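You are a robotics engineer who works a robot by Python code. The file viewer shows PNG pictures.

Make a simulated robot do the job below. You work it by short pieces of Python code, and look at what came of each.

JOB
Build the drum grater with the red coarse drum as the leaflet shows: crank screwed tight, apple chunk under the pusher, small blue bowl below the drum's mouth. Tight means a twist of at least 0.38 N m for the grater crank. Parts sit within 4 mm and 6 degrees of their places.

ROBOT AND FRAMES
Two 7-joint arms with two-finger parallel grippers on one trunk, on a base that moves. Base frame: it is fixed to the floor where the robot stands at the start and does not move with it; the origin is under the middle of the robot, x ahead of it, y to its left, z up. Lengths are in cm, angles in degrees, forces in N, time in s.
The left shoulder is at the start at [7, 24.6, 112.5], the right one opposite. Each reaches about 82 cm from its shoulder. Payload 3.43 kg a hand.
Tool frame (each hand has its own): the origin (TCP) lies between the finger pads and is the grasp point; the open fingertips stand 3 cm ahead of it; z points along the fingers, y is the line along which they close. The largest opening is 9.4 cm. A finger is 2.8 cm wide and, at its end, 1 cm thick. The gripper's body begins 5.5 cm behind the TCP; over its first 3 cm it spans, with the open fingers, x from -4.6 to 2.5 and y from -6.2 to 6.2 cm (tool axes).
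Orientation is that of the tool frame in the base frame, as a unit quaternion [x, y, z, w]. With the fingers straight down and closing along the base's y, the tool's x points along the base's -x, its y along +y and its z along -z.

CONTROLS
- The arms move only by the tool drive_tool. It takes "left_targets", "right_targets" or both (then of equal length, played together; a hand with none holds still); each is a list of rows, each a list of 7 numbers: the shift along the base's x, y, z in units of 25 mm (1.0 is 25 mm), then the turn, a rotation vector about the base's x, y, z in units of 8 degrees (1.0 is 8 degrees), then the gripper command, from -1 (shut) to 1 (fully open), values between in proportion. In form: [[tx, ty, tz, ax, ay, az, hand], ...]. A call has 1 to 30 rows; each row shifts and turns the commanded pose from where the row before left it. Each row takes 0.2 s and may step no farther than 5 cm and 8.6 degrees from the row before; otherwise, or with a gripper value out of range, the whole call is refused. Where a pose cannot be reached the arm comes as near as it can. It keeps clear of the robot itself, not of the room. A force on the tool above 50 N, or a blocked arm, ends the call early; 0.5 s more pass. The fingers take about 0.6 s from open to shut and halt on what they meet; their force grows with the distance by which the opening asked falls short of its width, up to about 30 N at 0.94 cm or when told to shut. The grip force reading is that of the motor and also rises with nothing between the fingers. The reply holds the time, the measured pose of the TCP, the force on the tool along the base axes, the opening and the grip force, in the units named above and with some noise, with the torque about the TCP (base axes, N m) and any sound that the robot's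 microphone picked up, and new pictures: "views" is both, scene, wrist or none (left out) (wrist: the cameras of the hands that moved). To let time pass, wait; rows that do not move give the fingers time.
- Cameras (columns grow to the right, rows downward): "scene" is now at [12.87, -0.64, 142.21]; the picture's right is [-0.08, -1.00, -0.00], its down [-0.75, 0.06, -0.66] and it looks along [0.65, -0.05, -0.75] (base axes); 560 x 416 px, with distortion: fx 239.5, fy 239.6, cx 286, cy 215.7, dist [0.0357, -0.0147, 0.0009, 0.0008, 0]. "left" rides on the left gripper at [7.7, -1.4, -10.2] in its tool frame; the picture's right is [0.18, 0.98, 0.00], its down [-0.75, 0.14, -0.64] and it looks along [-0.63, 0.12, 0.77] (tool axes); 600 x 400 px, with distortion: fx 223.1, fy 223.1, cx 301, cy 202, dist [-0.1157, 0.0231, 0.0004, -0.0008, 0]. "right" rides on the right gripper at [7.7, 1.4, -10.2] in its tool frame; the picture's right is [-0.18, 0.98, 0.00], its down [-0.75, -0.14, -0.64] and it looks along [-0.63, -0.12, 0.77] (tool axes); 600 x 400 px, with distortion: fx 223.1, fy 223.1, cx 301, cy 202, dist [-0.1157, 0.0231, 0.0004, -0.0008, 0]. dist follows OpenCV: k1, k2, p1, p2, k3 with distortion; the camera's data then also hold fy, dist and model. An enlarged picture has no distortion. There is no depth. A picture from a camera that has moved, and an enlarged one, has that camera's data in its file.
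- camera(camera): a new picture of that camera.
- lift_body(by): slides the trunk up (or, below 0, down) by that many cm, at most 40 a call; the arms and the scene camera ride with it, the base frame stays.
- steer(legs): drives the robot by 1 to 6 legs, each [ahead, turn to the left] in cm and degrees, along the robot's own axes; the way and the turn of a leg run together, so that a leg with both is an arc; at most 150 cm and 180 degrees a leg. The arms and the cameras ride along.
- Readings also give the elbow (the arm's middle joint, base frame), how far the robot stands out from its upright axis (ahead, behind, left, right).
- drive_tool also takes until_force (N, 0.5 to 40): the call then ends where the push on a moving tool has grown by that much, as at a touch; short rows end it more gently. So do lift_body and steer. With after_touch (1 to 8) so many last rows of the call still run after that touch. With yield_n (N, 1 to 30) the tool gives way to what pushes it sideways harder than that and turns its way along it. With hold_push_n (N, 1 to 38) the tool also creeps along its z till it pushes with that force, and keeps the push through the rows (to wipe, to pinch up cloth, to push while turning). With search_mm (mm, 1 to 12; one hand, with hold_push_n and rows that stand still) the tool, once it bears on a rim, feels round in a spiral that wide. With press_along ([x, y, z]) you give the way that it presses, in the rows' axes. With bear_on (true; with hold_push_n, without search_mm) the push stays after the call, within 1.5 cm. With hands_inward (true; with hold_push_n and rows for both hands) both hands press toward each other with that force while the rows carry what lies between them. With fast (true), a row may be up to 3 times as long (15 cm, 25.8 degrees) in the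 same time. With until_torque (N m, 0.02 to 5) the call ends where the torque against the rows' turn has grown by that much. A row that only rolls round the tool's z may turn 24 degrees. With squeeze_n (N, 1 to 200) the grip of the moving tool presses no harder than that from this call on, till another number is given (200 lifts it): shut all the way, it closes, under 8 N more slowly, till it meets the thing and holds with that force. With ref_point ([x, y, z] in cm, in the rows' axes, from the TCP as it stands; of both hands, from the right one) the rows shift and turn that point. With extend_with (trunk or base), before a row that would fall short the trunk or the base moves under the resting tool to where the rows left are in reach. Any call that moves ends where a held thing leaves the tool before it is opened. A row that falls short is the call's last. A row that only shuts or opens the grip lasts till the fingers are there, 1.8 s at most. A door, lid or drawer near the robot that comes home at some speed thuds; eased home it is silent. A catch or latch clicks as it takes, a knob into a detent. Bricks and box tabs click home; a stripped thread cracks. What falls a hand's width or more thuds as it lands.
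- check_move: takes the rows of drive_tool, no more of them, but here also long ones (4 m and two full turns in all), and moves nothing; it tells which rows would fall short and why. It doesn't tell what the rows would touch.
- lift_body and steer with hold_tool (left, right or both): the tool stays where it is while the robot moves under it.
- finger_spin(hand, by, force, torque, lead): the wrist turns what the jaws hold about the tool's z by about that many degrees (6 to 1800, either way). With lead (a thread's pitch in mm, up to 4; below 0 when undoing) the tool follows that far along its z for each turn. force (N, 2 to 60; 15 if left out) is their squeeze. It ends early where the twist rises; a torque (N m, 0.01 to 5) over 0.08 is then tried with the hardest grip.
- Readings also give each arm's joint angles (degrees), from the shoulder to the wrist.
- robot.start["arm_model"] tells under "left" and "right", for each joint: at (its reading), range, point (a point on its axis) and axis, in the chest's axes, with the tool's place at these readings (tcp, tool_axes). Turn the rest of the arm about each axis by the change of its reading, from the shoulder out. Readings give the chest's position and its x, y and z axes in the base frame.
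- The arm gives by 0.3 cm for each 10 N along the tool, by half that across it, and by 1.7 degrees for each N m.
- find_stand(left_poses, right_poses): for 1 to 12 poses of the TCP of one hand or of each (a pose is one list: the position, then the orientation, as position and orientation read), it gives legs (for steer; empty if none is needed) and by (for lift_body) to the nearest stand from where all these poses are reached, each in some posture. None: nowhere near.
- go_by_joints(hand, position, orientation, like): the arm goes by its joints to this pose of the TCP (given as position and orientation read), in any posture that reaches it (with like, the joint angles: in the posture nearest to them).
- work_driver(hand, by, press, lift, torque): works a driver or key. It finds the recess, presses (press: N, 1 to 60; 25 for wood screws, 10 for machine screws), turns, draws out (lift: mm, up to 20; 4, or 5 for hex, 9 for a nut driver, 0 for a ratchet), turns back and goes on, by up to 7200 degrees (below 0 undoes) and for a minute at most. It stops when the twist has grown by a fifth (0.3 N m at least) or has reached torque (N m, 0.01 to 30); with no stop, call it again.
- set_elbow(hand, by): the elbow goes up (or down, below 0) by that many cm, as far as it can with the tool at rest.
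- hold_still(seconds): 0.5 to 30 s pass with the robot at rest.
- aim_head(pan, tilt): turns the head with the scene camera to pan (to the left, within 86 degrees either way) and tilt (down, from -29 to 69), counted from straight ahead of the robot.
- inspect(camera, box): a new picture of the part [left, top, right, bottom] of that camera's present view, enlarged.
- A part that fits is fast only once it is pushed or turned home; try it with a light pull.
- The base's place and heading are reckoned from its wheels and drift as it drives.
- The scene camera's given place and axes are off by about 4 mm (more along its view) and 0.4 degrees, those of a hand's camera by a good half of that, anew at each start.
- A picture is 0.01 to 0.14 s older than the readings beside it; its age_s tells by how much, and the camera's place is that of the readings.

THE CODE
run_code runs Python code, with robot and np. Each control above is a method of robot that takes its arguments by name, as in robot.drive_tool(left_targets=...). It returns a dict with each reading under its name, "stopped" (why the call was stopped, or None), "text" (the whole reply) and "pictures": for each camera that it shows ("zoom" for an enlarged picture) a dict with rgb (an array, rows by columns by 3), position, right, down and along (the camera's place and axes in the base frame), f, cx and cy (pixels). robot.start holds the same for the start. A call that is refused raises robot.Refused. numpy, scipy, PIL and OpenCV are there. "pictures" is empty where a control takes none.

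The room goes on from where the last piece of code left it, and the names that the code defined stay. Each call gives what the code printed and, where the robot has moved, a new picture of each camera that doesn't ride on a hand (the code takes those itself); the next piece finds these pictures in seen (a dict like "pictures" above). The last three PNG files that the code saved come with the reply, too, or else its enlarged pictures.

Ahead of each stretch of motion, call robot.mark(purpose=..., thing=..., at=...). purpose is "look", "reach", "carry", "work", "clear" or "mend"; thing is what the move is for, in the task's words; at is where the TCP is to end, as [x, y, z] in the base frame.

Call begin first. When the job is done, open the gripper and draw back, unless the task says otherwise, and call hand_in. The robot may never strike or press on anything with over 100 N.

Request:
begin()

```text
The code runs in /workdir/runs/start0.
time: 0.0
left_position: [58.19, 15.55, 111.09]
left_orientation: [0.0, 1.0, 0.0, 0.0]
left_contact_force: [0.1, 1.0, -0.3]
left_wrist_torque: [0.01, 0.0, 0.0]
left_opening: 9.38
left_grasp_force: 0.1
left_joint angles: [145.7, -1.0, 14.5, 69.6, 19.8, -91.8, 41.6]
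left_elbow: [25.64, 23.61, 134.76]
right_position: [37.18, -20.42, 121.05]
right_orientation: [0.0, 1.0, 0.0, 0.0]
right_contact_force: [0.7, -0.2, 0.5]
right_wrist_torque: [0.0, 0.02, 0.01]
right_opening: 9.41
right_grasp_force: 0.1
right_joint angles: [169.6, 43.9, 45.9, 109.7, 2.4, -118.1, 86.3]
right_elbow: [13.16, -43.32, 134.05]
trunk travel left (down, up): [-70.5, 13.5]
robot x, y, heading: [0.06, -0.34, -0.0]
stands out: [64.0, 27.2, 30.9, 51.1]
chest position: [0.01, 0.01, 112.51]
chest axes: [[1.0, 0.0, -0.0001], [0.0, 1.0, 0.0001], [0.0001, -0.0001, 1.0]]
head pan, tilt: [-4.6, 49.0]
at 0 s; pictures: scene
```

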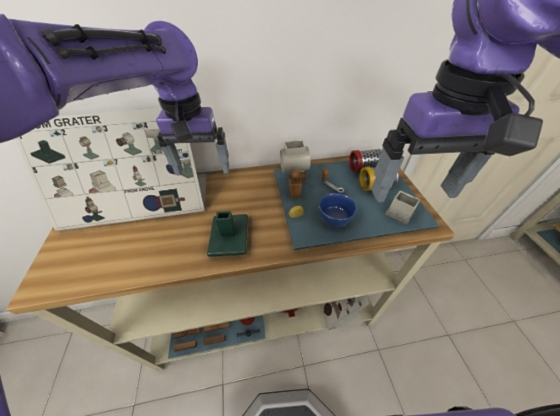

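```python
from PIL import Image
import cv2
print(robot.start.keys())
print(robot.start["arm_model"])
def save(p,name):
    Image.fromarray(np.asarray(p['rgb']).astype(np.uint8)).save(name)
r=robot.inspect(camera='scene',box=[15,100,215,240]); save(r['pictures']['zoom'],'a.png')
print(r['text']); print({k:v for k,v in r['pictures']['zoom'].items() if k!='rgb'}, r['pictures']['zoom']['rgb'].shape)
r=robot.inspect(camera='scene',box=[260,125,440,260]); save(r['pictures']['zoom'],'b.png')
r=robot.camera(camera='left'); save(r['pictures']['left'],'c.png')
print(r['text'])
```

```text
dict_keys(['stopped', 'text', 'time', 'left_position', 'left_orientation', 'left_contact_force', 'left_wrist_torque', 'left_opening', 'left_grasp_force', 'left_joint angles', 'left_elbow', 'right_position', 'right_orientation', 'right_contact_force', 'right_wrist_torque', 'right_opening', 'right_grasp_force', 'right_joint angles', 'right_elbow', 'trunk travel left (down, up)', 'robot x, y, heading', 'stands out', 'chest position', 'chest axes', 'head pan, tilt', 'pictures', 'arm_model'])
{'left': {'at': [145.66, -1.0, 14.48, 69.56, 19.79, -91.79, 41.58], 'range': [[-66.0, 170.0], [-23.0, 147.0], [-147.0, 147.0], [2.0, 144.0], [-164.0, 164.0], [-164.0, 164.0], [-172.0, 172.0]], 'point': [[6.99, 17.71, 0.01], [6.99, 24.64, 0.01], [11.88, 24.48, 7.18], [25.68, 23.39, 22.28], [36.52, 21.03, 22.72], [57.99, 15.56, 17.57], [57.99, 15.56, 12.07]], 'axis': [[0.0, -1.0, 0.0001], [-0.8258, 0.0, 0.5639], [-0.5638, 0.0174, -0.8257], [0.216, 0.9681, -0.1271], [-0.9439, 0.2403, 0.2266], [-0.5748, -0.6478, 0.5], [-0.0002, -0.0001, 1.0]], 'slides': [False, False, False, False, False, False, False], 'tcp': [57.99, 15.56, -1.43], 'tool_axes': [[-1.0, 0.0, -0.0002], [0.0, 1.0, 0.0001], [0.0002, 0.0001, -1.0]]}, 'right':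 {'at': [169.6, 43.95, 45.95, 109.74, 2.42, -118.15, 86.32], 'range': [[-66.0, 170.0], [-23.0, 147.0], [-147.0, 147.0], [2.0, 144.0], [-164.0, 164.0], [-164.0, 164.0], [-172.0, 172.0]], 'point': [[6.99, -17.7, 0.01], [6.99, -24.62, 0.01], [8.11, -30.65, 6.16], [13.04, -43.18, 21.6], [21.51, -36.88, 25.06], [37.08, -20.47, 27.44], [37.08, -20.47, 21.94]], 'axis': [[0.0, -1.0, 0.0001], [0.9836, 0.0, -0.1804], [0.1299, -0.694, 0.7082], [-0.6198, 0.5007, 0.6043], [0.6846, 0.7214, 0.1045], [0.8646, -0.0548, -0.4995], [0.0008, 0.0005, -1.0]], 'slides': [False, False, False, False, False, False, False], 'tcp': [37.09, -20.46, 8.43], 'tool_axes': [[-1.0, -0.0006, -0.0008], [-0.0006, 1.0, 0.0005], [0.0008, 0.0005, -1.0]]}}
2.86 times; it has an f, cx and cy of its own
{'position': array([ 12.87,  -0.64, 142.21]), 'right': array([-7.990e-02, -9.968e-01, -1.000e-04]), 'down': array([-0.752 ,  0.0603, -0.6564]), 'along': array([ 0.6543, -0.0524, -0.7544]), 'f': 684.5, 'cx': 761.2, 'cy': 336.1, 'age_s': 0.101} (414, 560, 3)
taken
at 0 s; pictures: a.png, b.png, c.png
```

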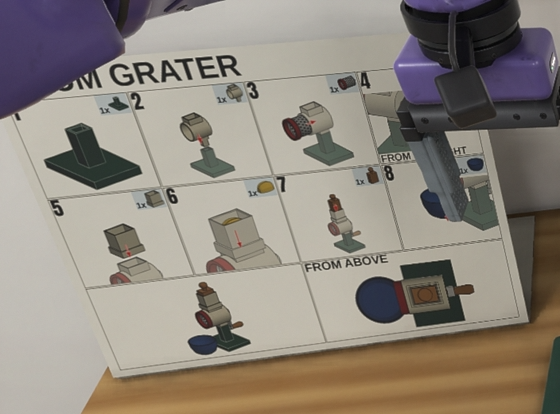

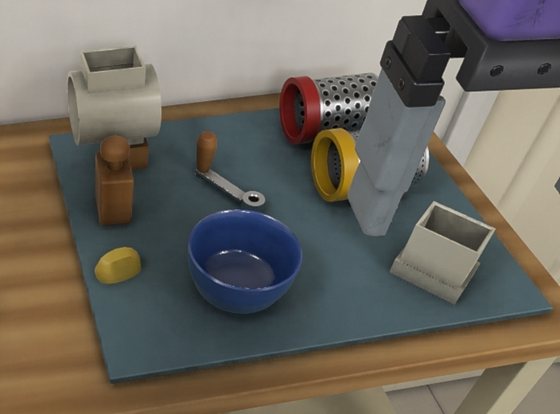

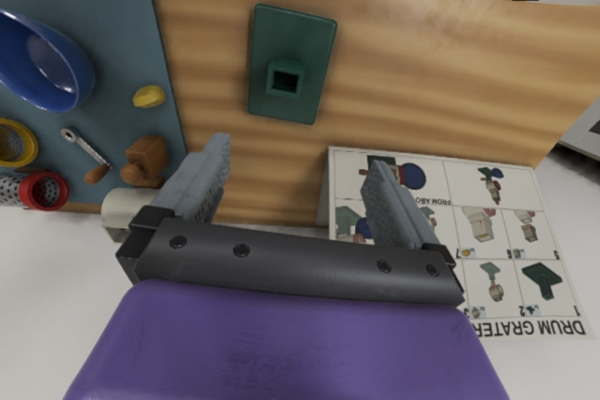

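```python
def zoom(cam,box,name=None):
    r=robot.inspect(camera=cam,box=box); p=r['pictures']['zoom']
    if name: save(p,name)
    return p
def big(p,name,s=2):
    im=Image.fromarray(np.asarray(p['rgb']).astype(np.uint8)); im=im.resize((int(im.width*s),int(im.height*s)),Image.LANCZOS); im.save(name)
big(zoom('scene',[20,120,110,180]),'a.png')
big(zoom('scene',[100,115,190,175]),'b.png')
big(zoom('scene',[35,155,125,225]),'c.png')
```

```text
at 0 s; pictures: a.png, b.png, c.png
```

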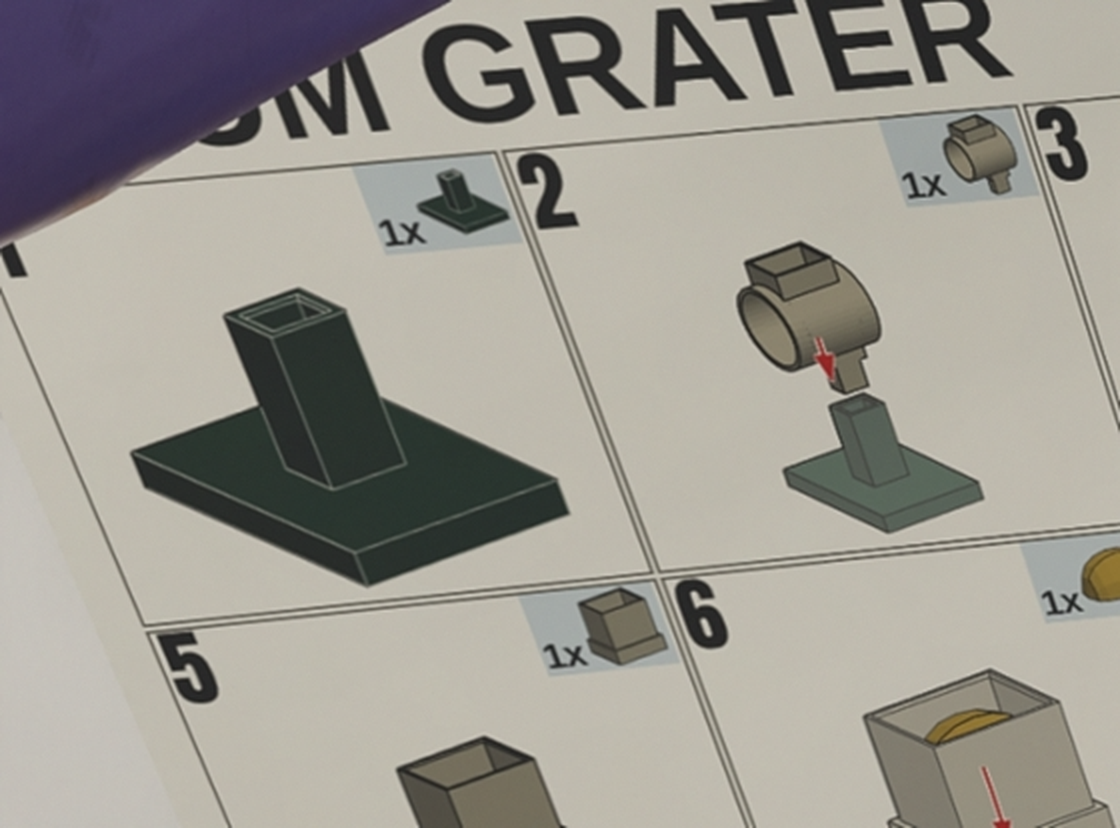

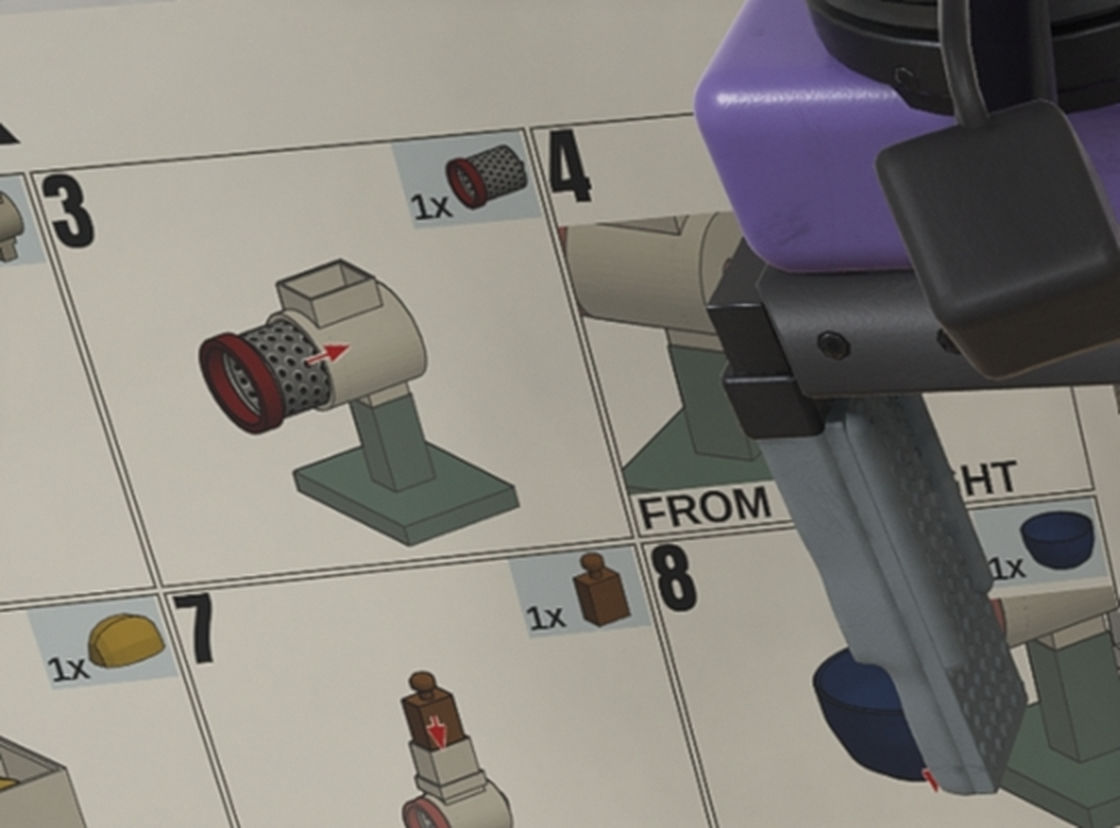

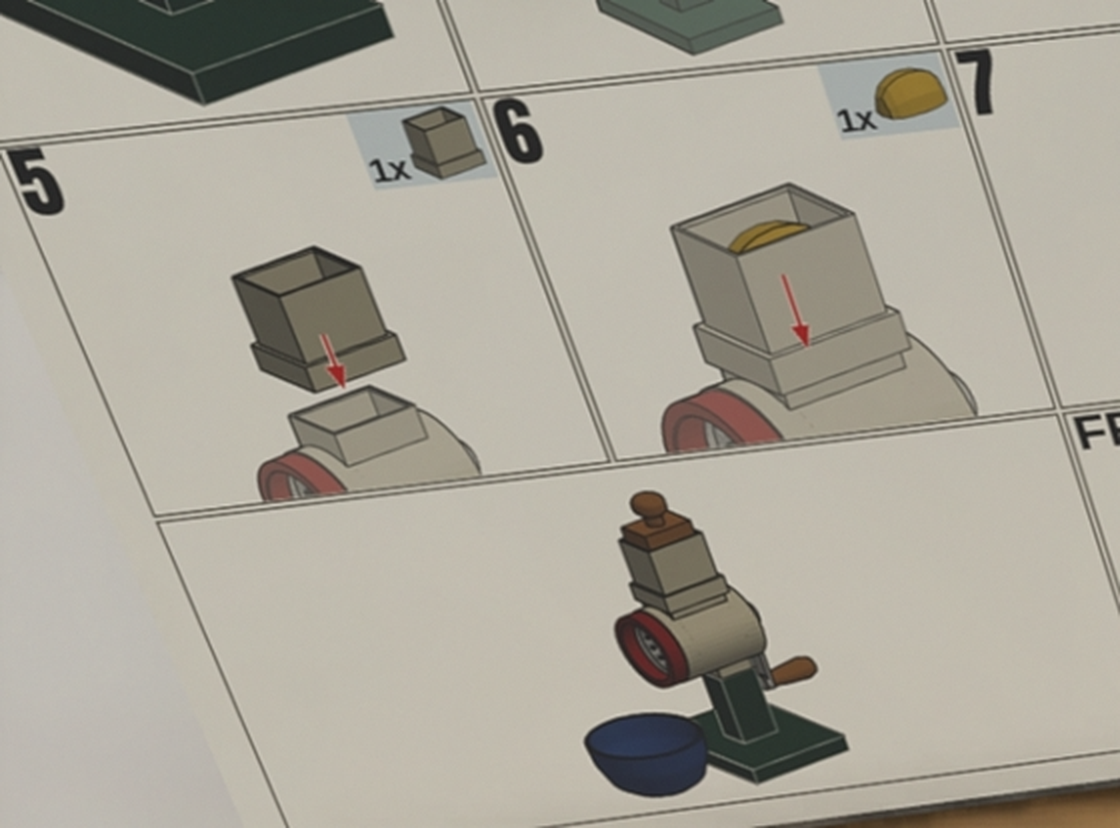

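```python
big(zoom('scene',[115,150,205,222]),'a.png')
r=robot.camera(camera='right'); big(r['pictures']['right'],'b.png',1.7)
big(zoom('left',[320,140,600,340]),'c.png')
```

```text
at 0 s; pictures: a.png, b.png, c.png
```

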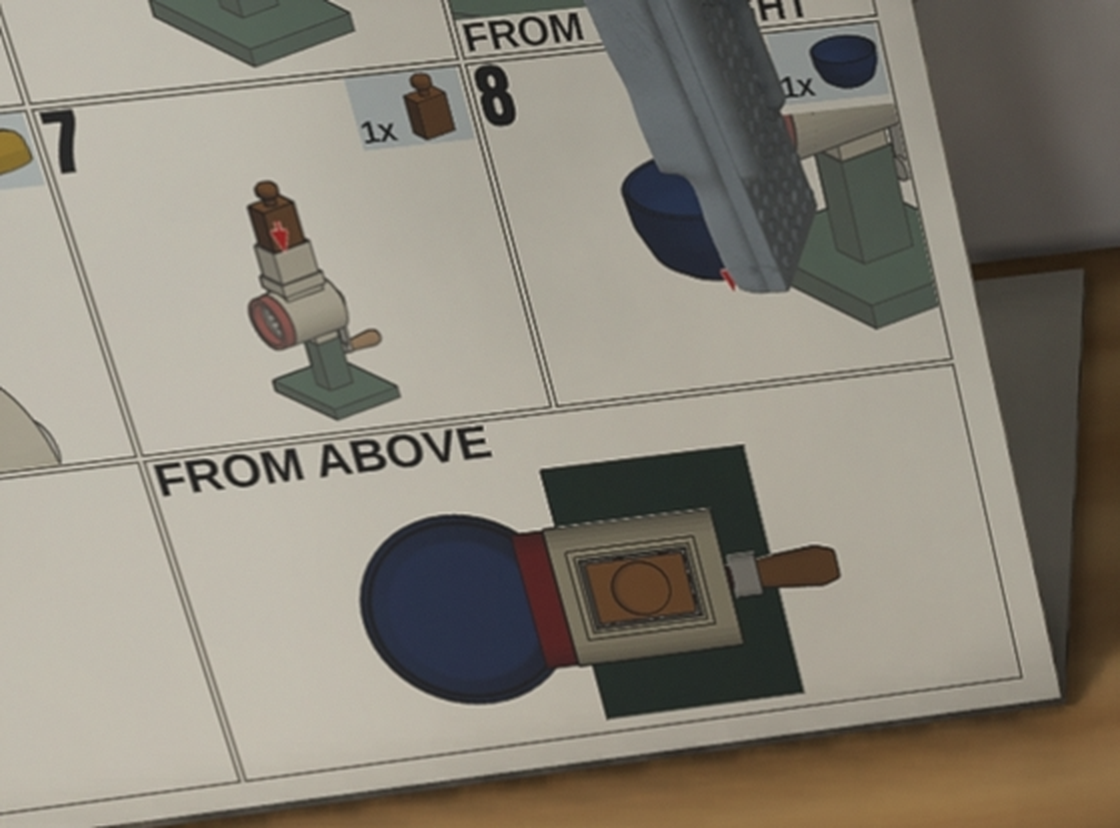

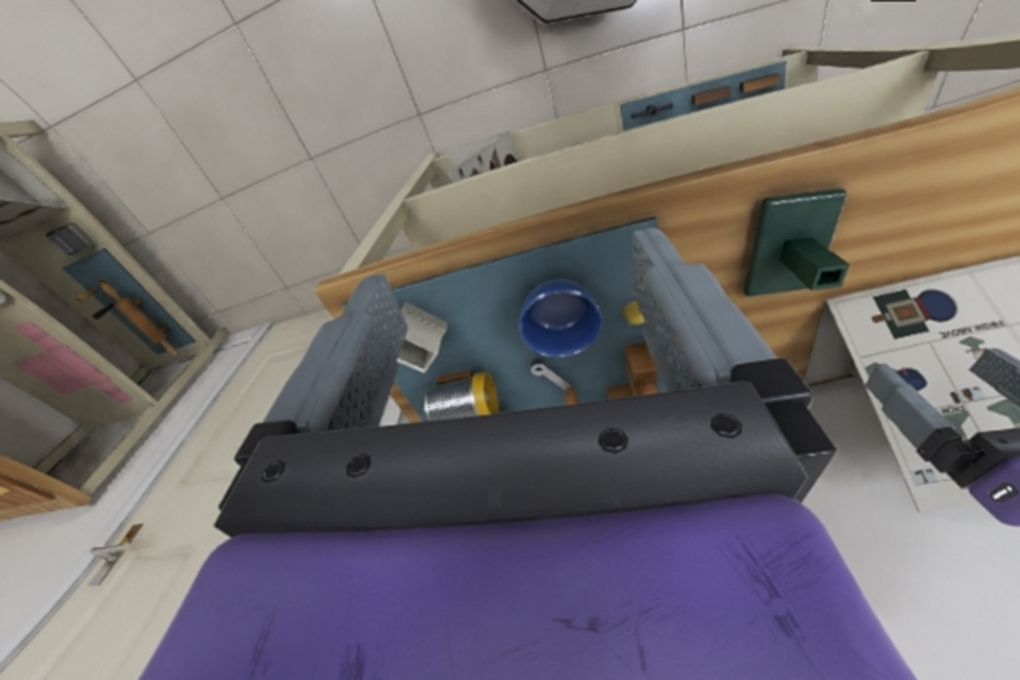

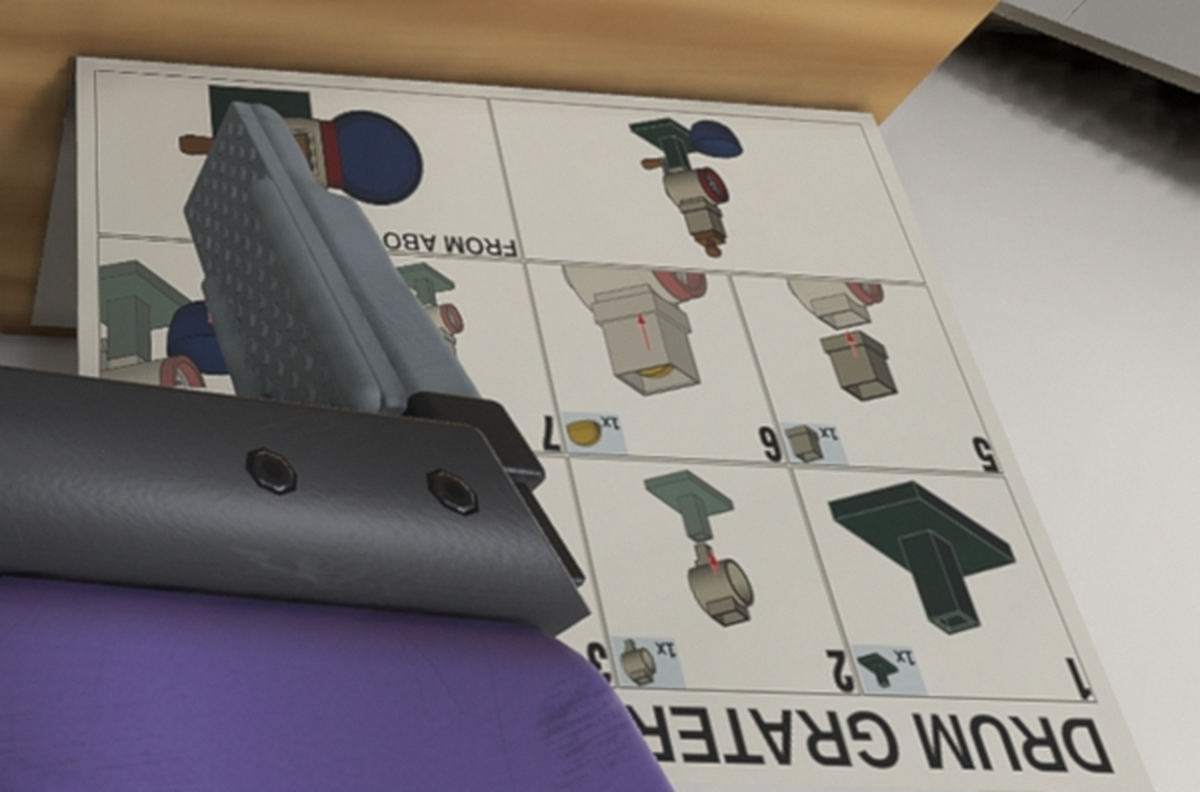

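```python
Z={}
Z['s_house']=zoom('scene',[265,135,355,205]); big(Z['s_house'],'a.png')
Z['s_drum']=zoom('scene',[335,135,425,205]); big(Z['s_drum'],'b.png')
Z['s_base']=zoom('scene',[185,195,275,265]); big(Z['s_base'],'c.png')
```

```text
at 0 s; pictures: a.png, b.png, c.png
```

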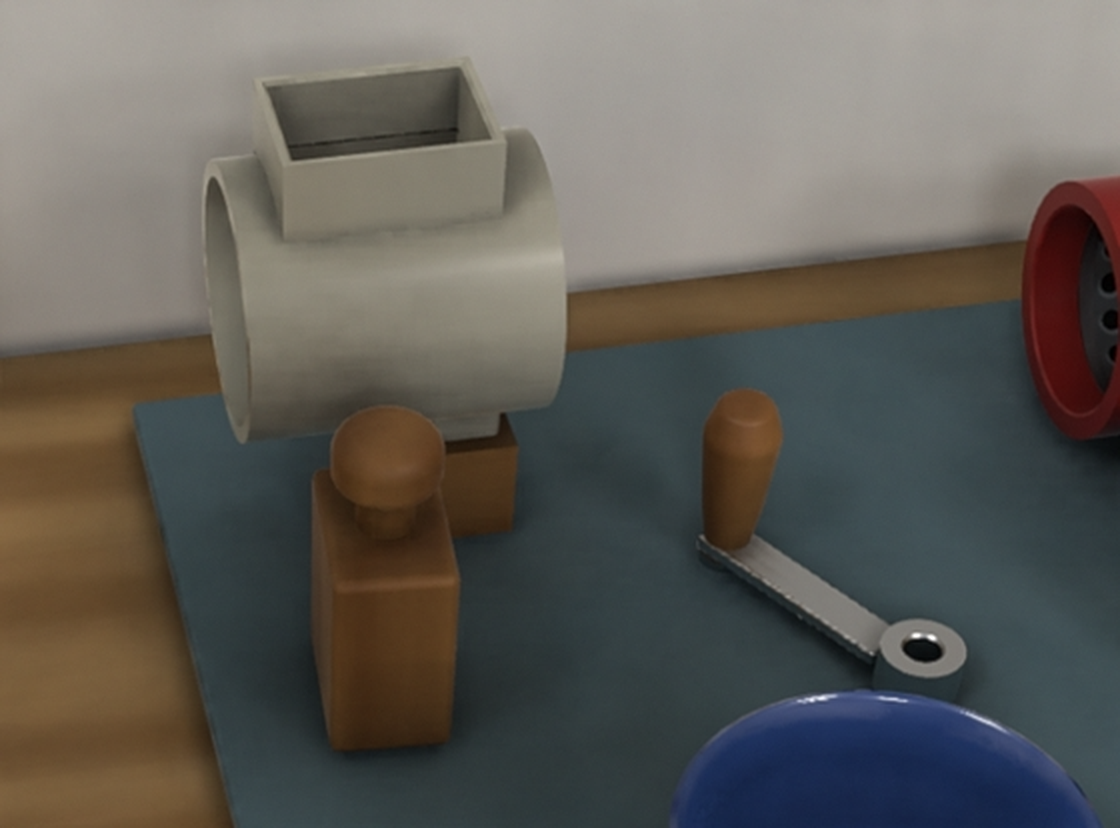

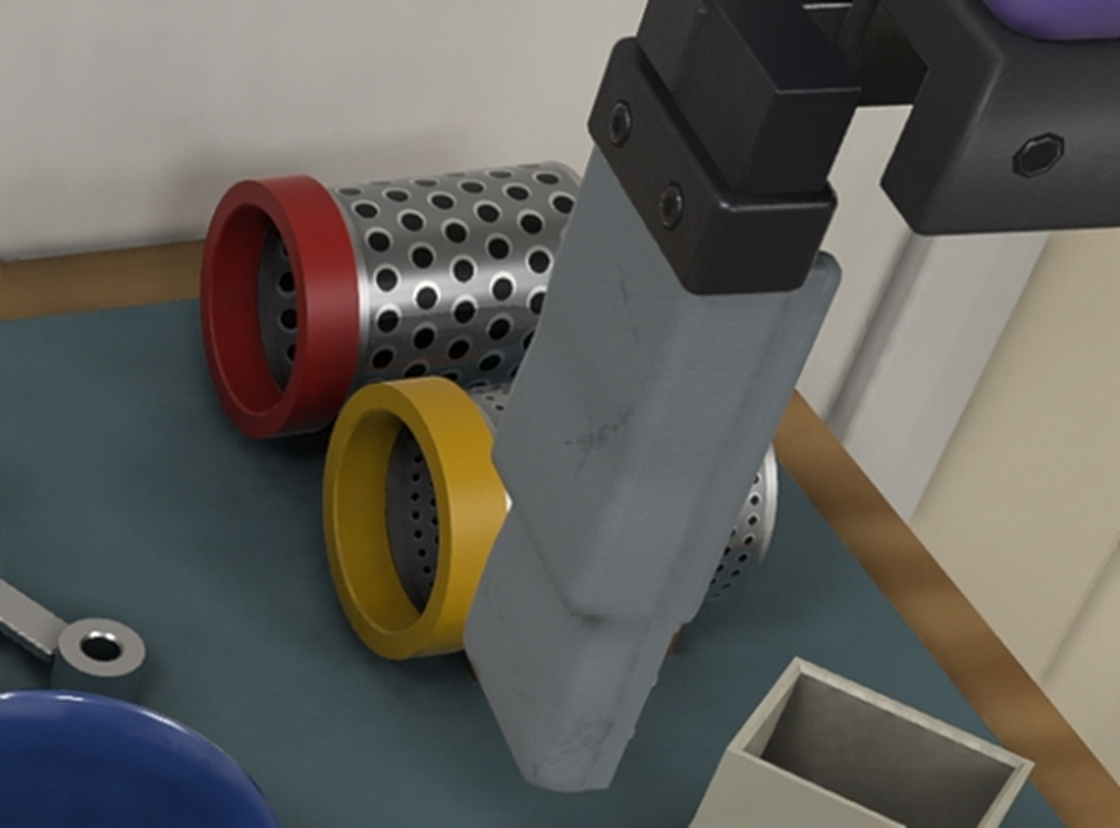

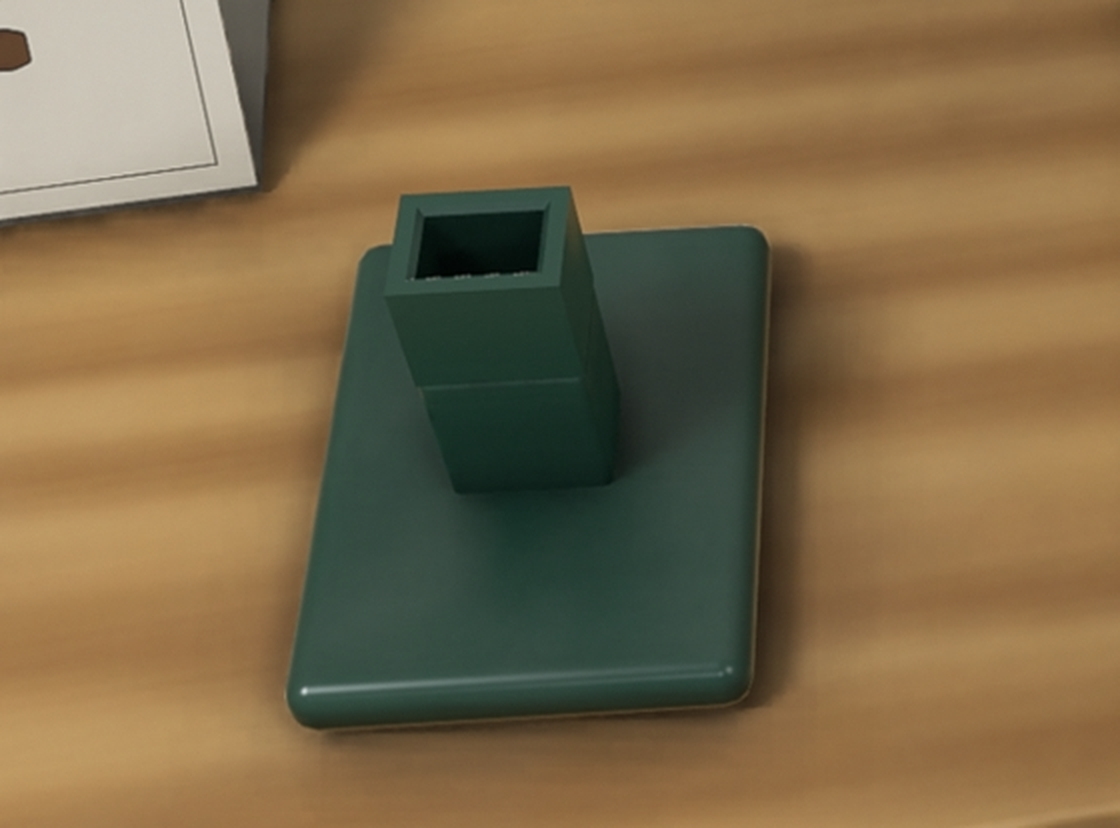

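```python
Z['l_base']=zoom('left',[200,0,390,130]); big(Z['l_base'],'a.png')
Z['l_house']=zoom('left',[50,110,230,250]); big(Z['l_house'],'b.png')
Z['l_drum']=zoom('left',[0,110,150,220]); big(Z['l_drum'],'c.png')
```

```text
at 0 s; pictures: a.png, b.png, c.png
```

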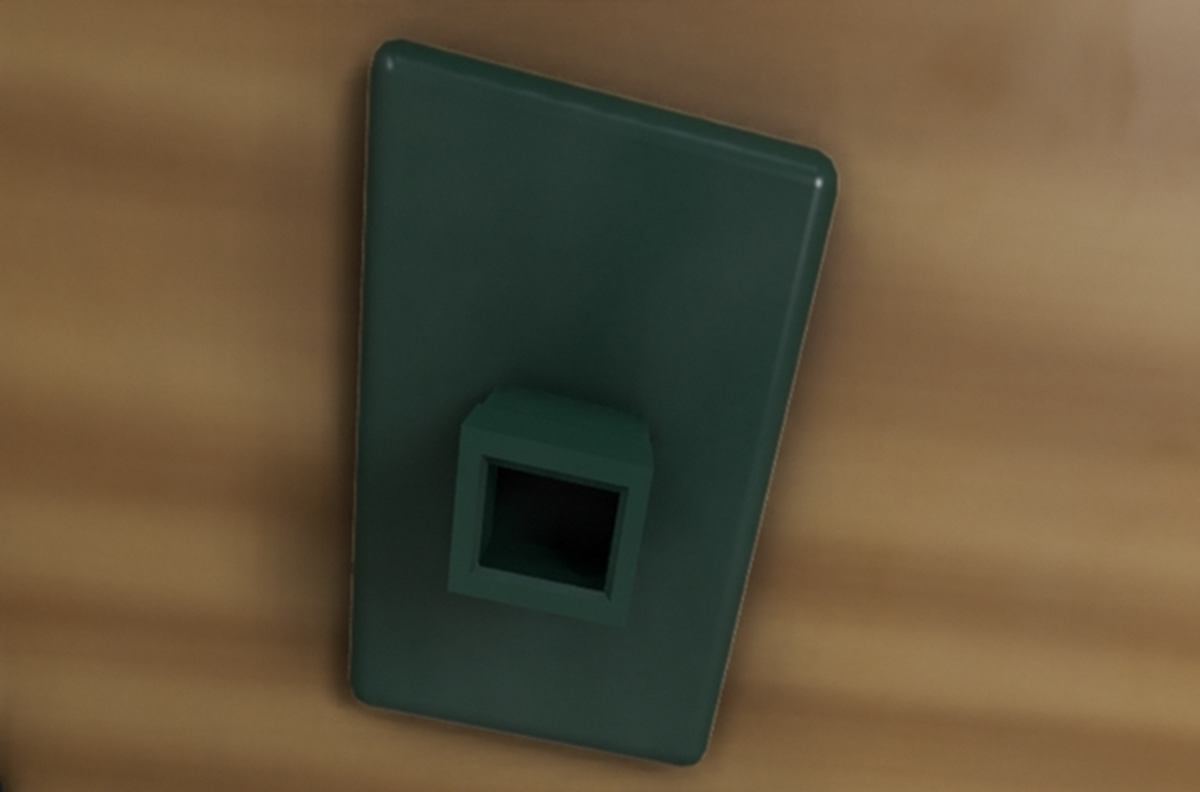

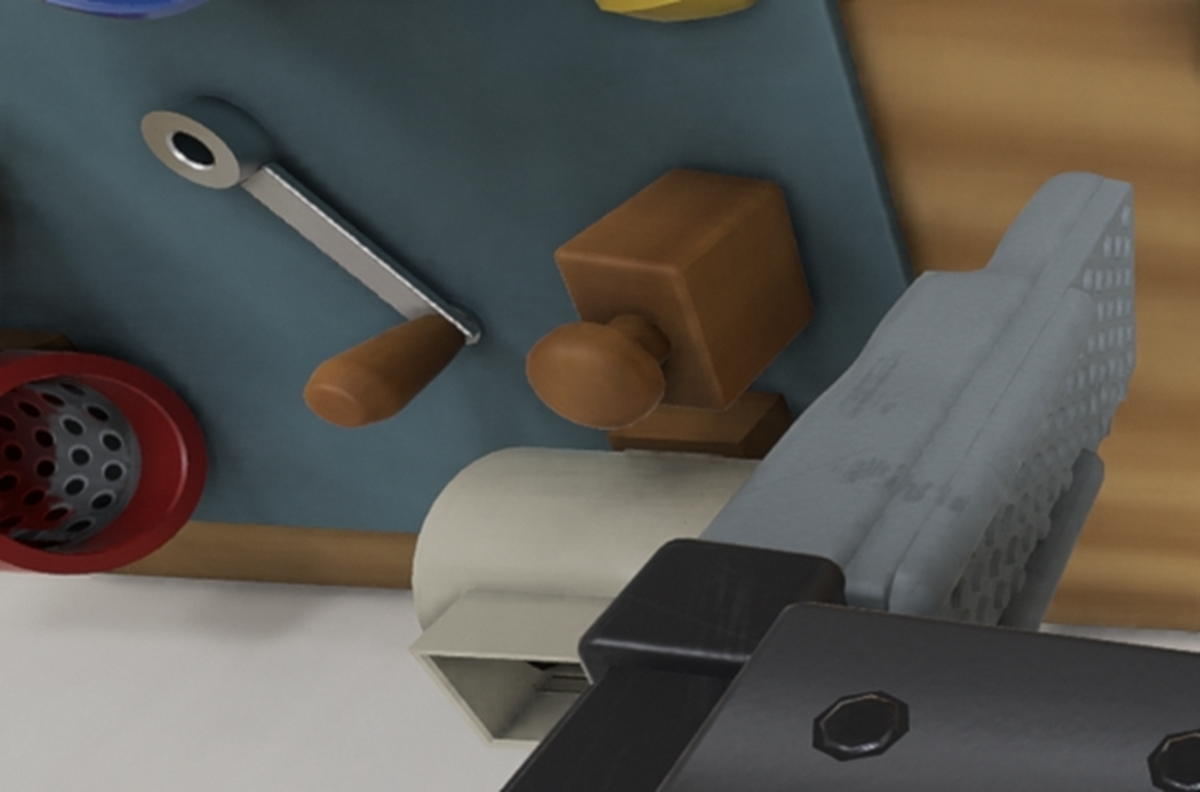

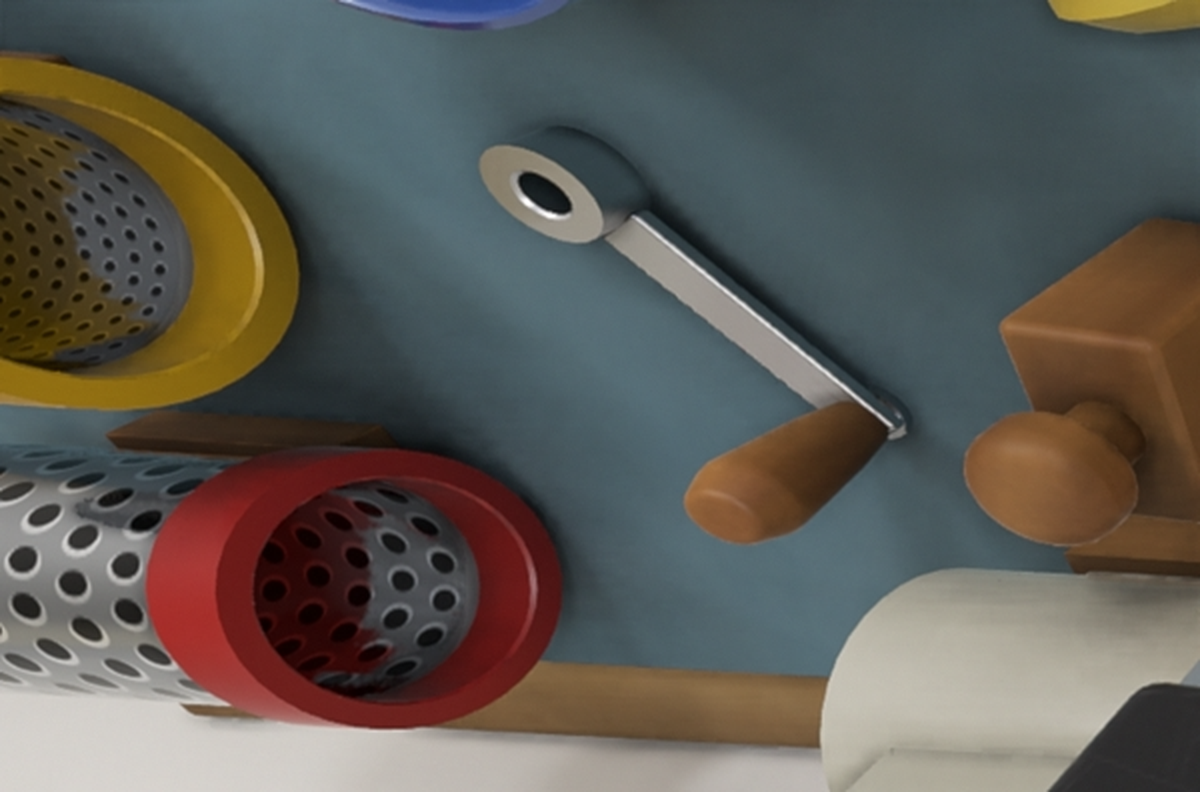

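```python
from scipy.spatial.transform import Rotation as Rot
from scipy.optimize import least_squares
np.set_printoptions(precision=2,suppress=True,linewidth=160)
def ray(p,u,v,s=2):
    u=u/s; v=v/s
    d=np.array(p['along'])+np.array(p['right'])*(u-p['cx'])/p['f']+np.array(p['down'])*(v-p['cy'])/p['f']
    return np.array(p['position'],float), d/np.linalg.norm(d)
def tri(*rs):
    A=np.zeros((3,3));b=np.zeros(3)
    for o,d in rs:
        M=np.eye(3)-np.outer(d,d);A+=M;b+=M@o
    x=np.linalg.solve(A,b)
    e=[np.linalg.norm(np.cross(x-o,d)) for o,d in rs]
    return x,np.round(e,2)
def onz(r,z):
    o,d=r; return o+d*(z-o[2])/d[2]
def proj(p,X,s=2):
    X=np.atleast_2d(X)-np.array(p['position'])
    z=X@np.array(p['along'])
    return np.stack([(X@np.array(p['right'])/z*p['f']+p['cx'])*s,(X@np.array(p['down'])/z*p['f']+p['cy'])*s],1)
sb,lb=Z['s_base'],Z['l_base']
# post top outer corners: near-left, near-right, far-right, far-left
for a,b in [((386,295),(653,468)),((560,286),(462,428)),((570,186),(448,590)),((400,196),(627,626))]:
    print('post',tri(ray(sb,*a),ray(lb,*b)))
sh,lh=Z['s_house'],Z['l_house']
print('hub',tri(ray(sh,922,647),ray(lh,190,149)))
print('knob top',tri(ray(sh,746,406),ray(lh,335,403)))
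print('chute near right',tri(ray(sh,505,140),ray(lh,412,650)))
print('pusher near right top',tri(ray(sh,457,577),ray(lh,557,254)))
print('pusher near left top',tri(ray(sh,333,585),ray(lh,678,270)))
print('pusher near left bot',tri(ray(sh,333,750),ray(lh,778,180)))
print('pusher near right bot',tri(ray(sh,450,742),ray(lh,672,168)))
Z['r_base']=zoom('right',[420,100,520,185]); big(Z['r_base'],'a.png')
Z['r_mid']=zoom('right',[285,155,400,245]); big(Z['r_mid'],'b.png')
Z['r_hop']=zoom('right',[210,165,320,255]); big(Z['r_hop'],'c.png')
```

```text
post (array([54.41, 14.91, 94.17]), array([0.41, 0.41]))
post (array([54.47, 11.06, 93.99]), array([0.36, 0.36]))
post (array([57.56, 11.04, 93.9 ]), array([0.34, 0.34]))
post (array([57.53, 14.96, 93.97]), array([0.4, 0.4]))
hub (array([ 70.75, -23.66,  87.1 ]), array([0.03, 0.03]))
knob top (array([ 76.94, -19.29,  91.11]), array([0.06, 0.06]))
chute near right (array([ 78.62, -12.06,  99.25]), array([0.15, 0.15]))
pusher near right top (array([ 69.7 , -10.02,  91.53]), array([0.04, 0.04]))
pusher near left top (array([69.6 , -6.67, 91.55]), array([0.05, 0.05]))
pusher near left bot (array([69.41, -6.71, 85.48]), array([0.11, 0.11]))
pusher near right bot (array([ 69.6 , -10.09,  85.42]), array([0.05, 0.05]))
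at 0 s; pictures: a.png, b.png, c.png
```

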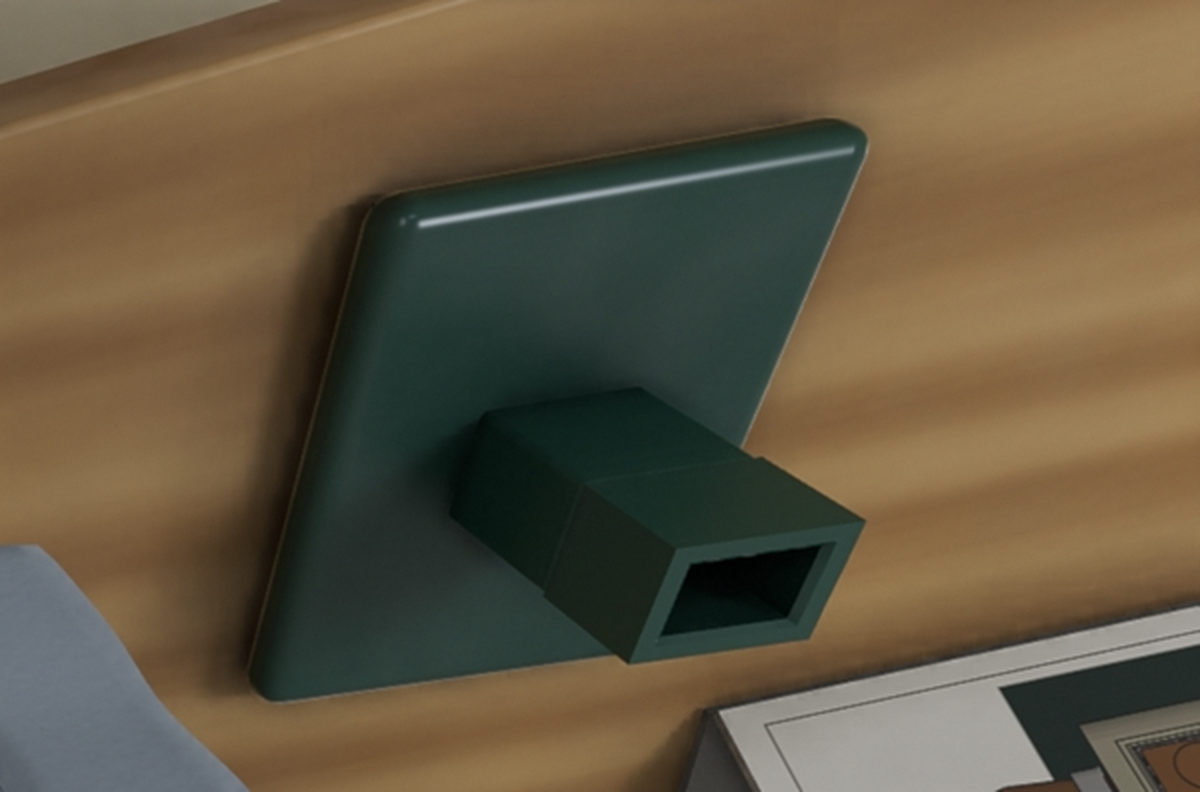

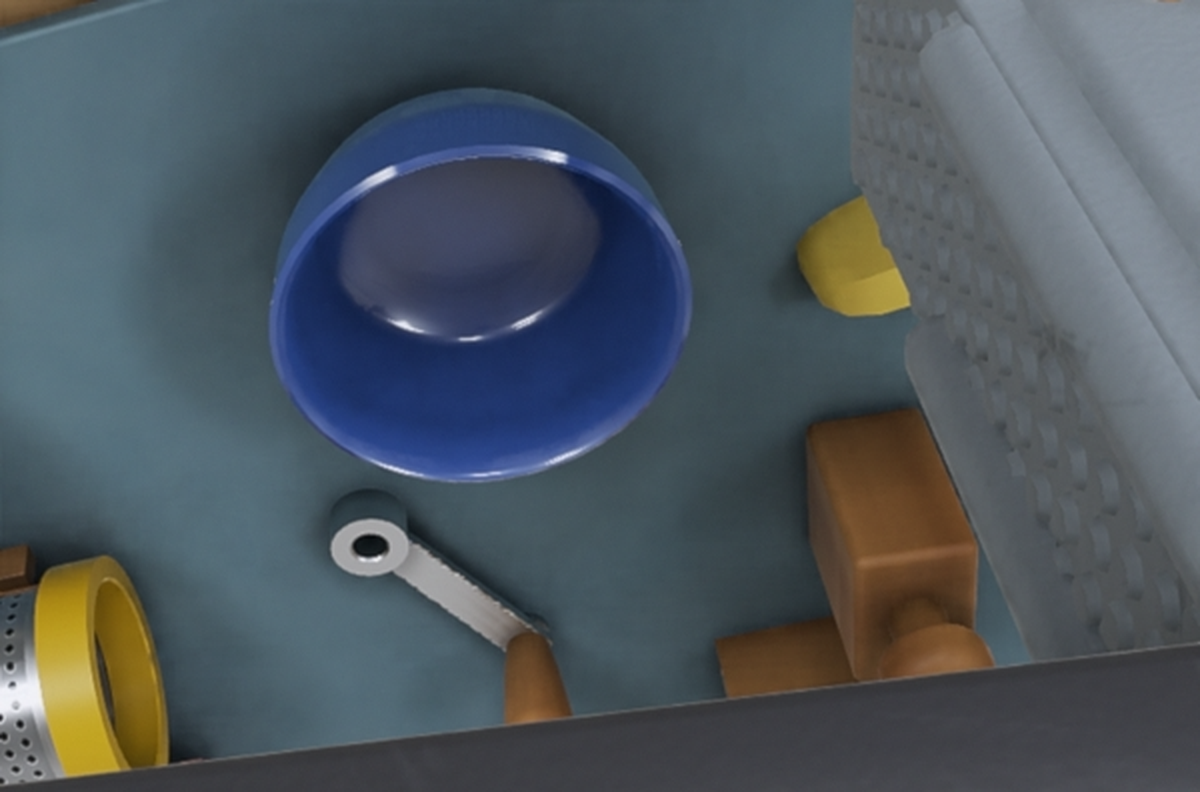

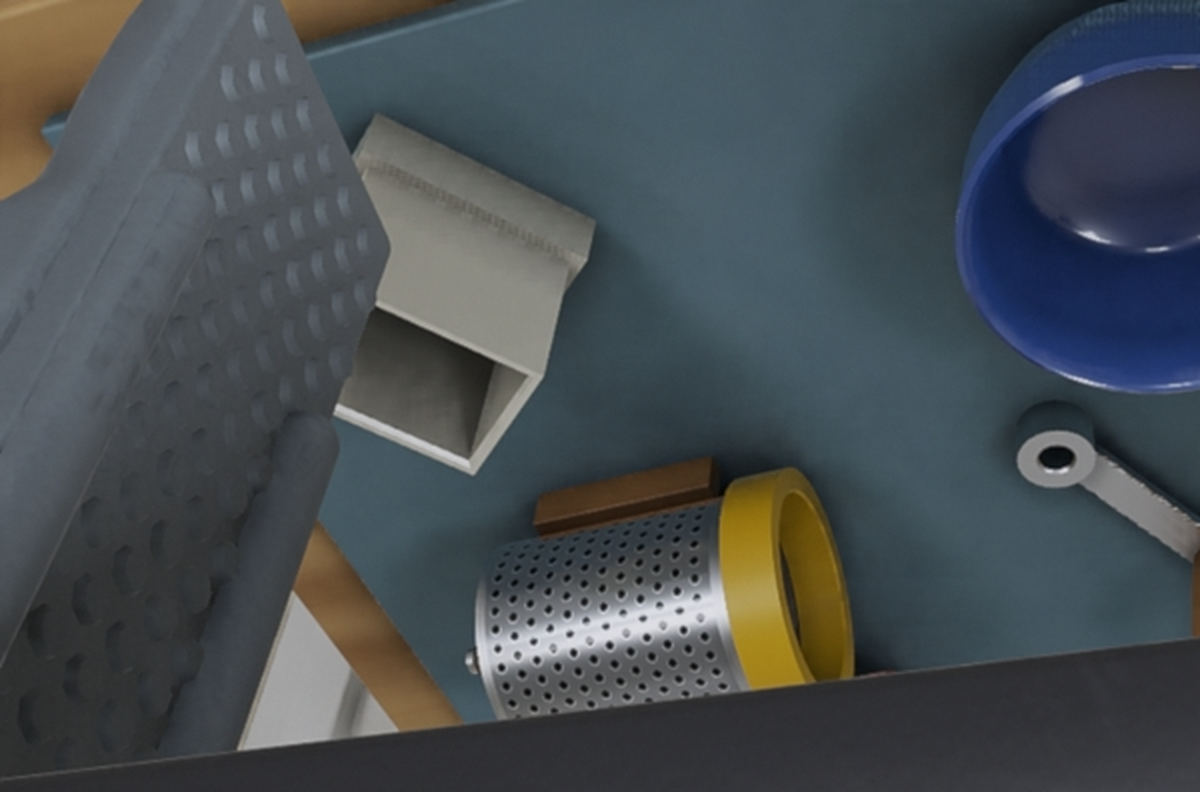

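```python
rb=Z['r_base']; rm=Z['r_mid']
pts=[((386,295),(653,468),(865,521)),((560,286),(462,428),(677,548)),((570,186),(448,590),(629,663)),((400,196),(627,626),(809,638))]
for a,b,c in pts:
    print('post',tri(ray(sb,*a),ray(lb,*b),ray(rb,*c)), tri(ray(lb,*b),ray(rb,*c)),tri(ray(sb,*a),ray(rb,*c)))
print('hub',tri(ray(sh,922,647),ray(lh,190,149),ray(rm,370,546)))
print('pusher near right top',tri(ray(sh,457,577),ray(lh,557,254),ray(rm,857,559)))
print('pusher near left top',tri(ray(sh,333,585),ray(lh,678,270),ray(rm,976,545)))
for k in ['l_base','r_base','s_base']: print({a:b for a,b in Z[k].items() if a!='rgb'})
print(robot.start['left_position'],robot.start['right_position'])
Z['s_hop']=zoom('scene',[370,175,460,245]); big(Z['s_hop'],'a.png')
Z['s_bowl']=zoom('scene',[275,180,365,250]); big(Z['s_bowl'],'b.png')
Z['l_apple']=zoom('left',[100,60,200,130]); big(Z['l_apple'],'c.png')
```

```text
post (array([53.97, 14.88, 95.49]), array([0.79, 0.37, 0.48])) (array([54.06, 15.2 , 95.85]), array([0.05, 0.05])) (array([52.91, 13.89, 96.77]), array([0.47, 0.47]))
post (array([54.01, 11.18, 95.36]), array([0.79, 0.35, 0.51])) (array([54.1 , 11.53, 95.72]), array([0.05, 0.05])) (array([52.87, 10.26, 96.76]), array([0.47, 0.47]))
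post (array([56.92, 11.14, 95.42]), array([0.79, 0.36, 0.51])) (array([56.99, 11.48, 95.79]), array([0.1, 0.1])) (array([55.7 , 10.23, 96.8 ]), array([0.47, 0.47]))
post (array([56.89, 14.89, 95.51]), array([0.8 , 0.38, 0.49])) (array([56.96, 15.2 , 95.88]), array([0.09, 0.09])) (array([55.74, 13.9 , 96.78]), array([0.49, 0.49]))
hub (array([ 70.21, -22.78,  88.19]), array([0.69, 0.2 , 0.66]))
pusher near right top (array([68.81, -9.21, 92.87]), array([0.73, 0.26, 0.6 ]))
pusher near left top (array([68.72, -5.99, 92.94]), array([0.71, 0.28, 0.62]))
{'position': array([ 50.3 ,  14.12, 121.22]), 'right': array([-0.18,  0.98,  0.  ]), 'down': array([0.75, 0.14, 0.64]), 'along': array([ 0.63,  0.12, -0.77]), 'f': 571.7, 'cx': 316.8, 'cy': 582.5, 'age_s': 0.101}
{'position': array([ 29.35, -19.04, 131.18]), 'right': array([0.18, 0.98, 0.  ]), 'down': array([ 0.75, -0.14,  0.64]), 'along': array([ 0.63, -0.12, -0.77]), 'f': 890.8, 'cx': -446.7, 'cy': 466.3, 'age_s': 0.088}
{'position': array([ 12.87,  -0.64, 142.21]), 'right': array([-0.08, -1.  , -0.  ]), 'down': array([-0.75,  0.06, -0.66]), 'along': array([ 0.65, -0.05, -0.75]), 'f': 1417.8, 'cx': 609.9, 'cy': 122.6, 'age_s': 0.101}
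[58.19, 15.55, 111.09] [37.18, -20.42, 121.05]
at 0 s; pictures: a.png, b.png, c.png
```

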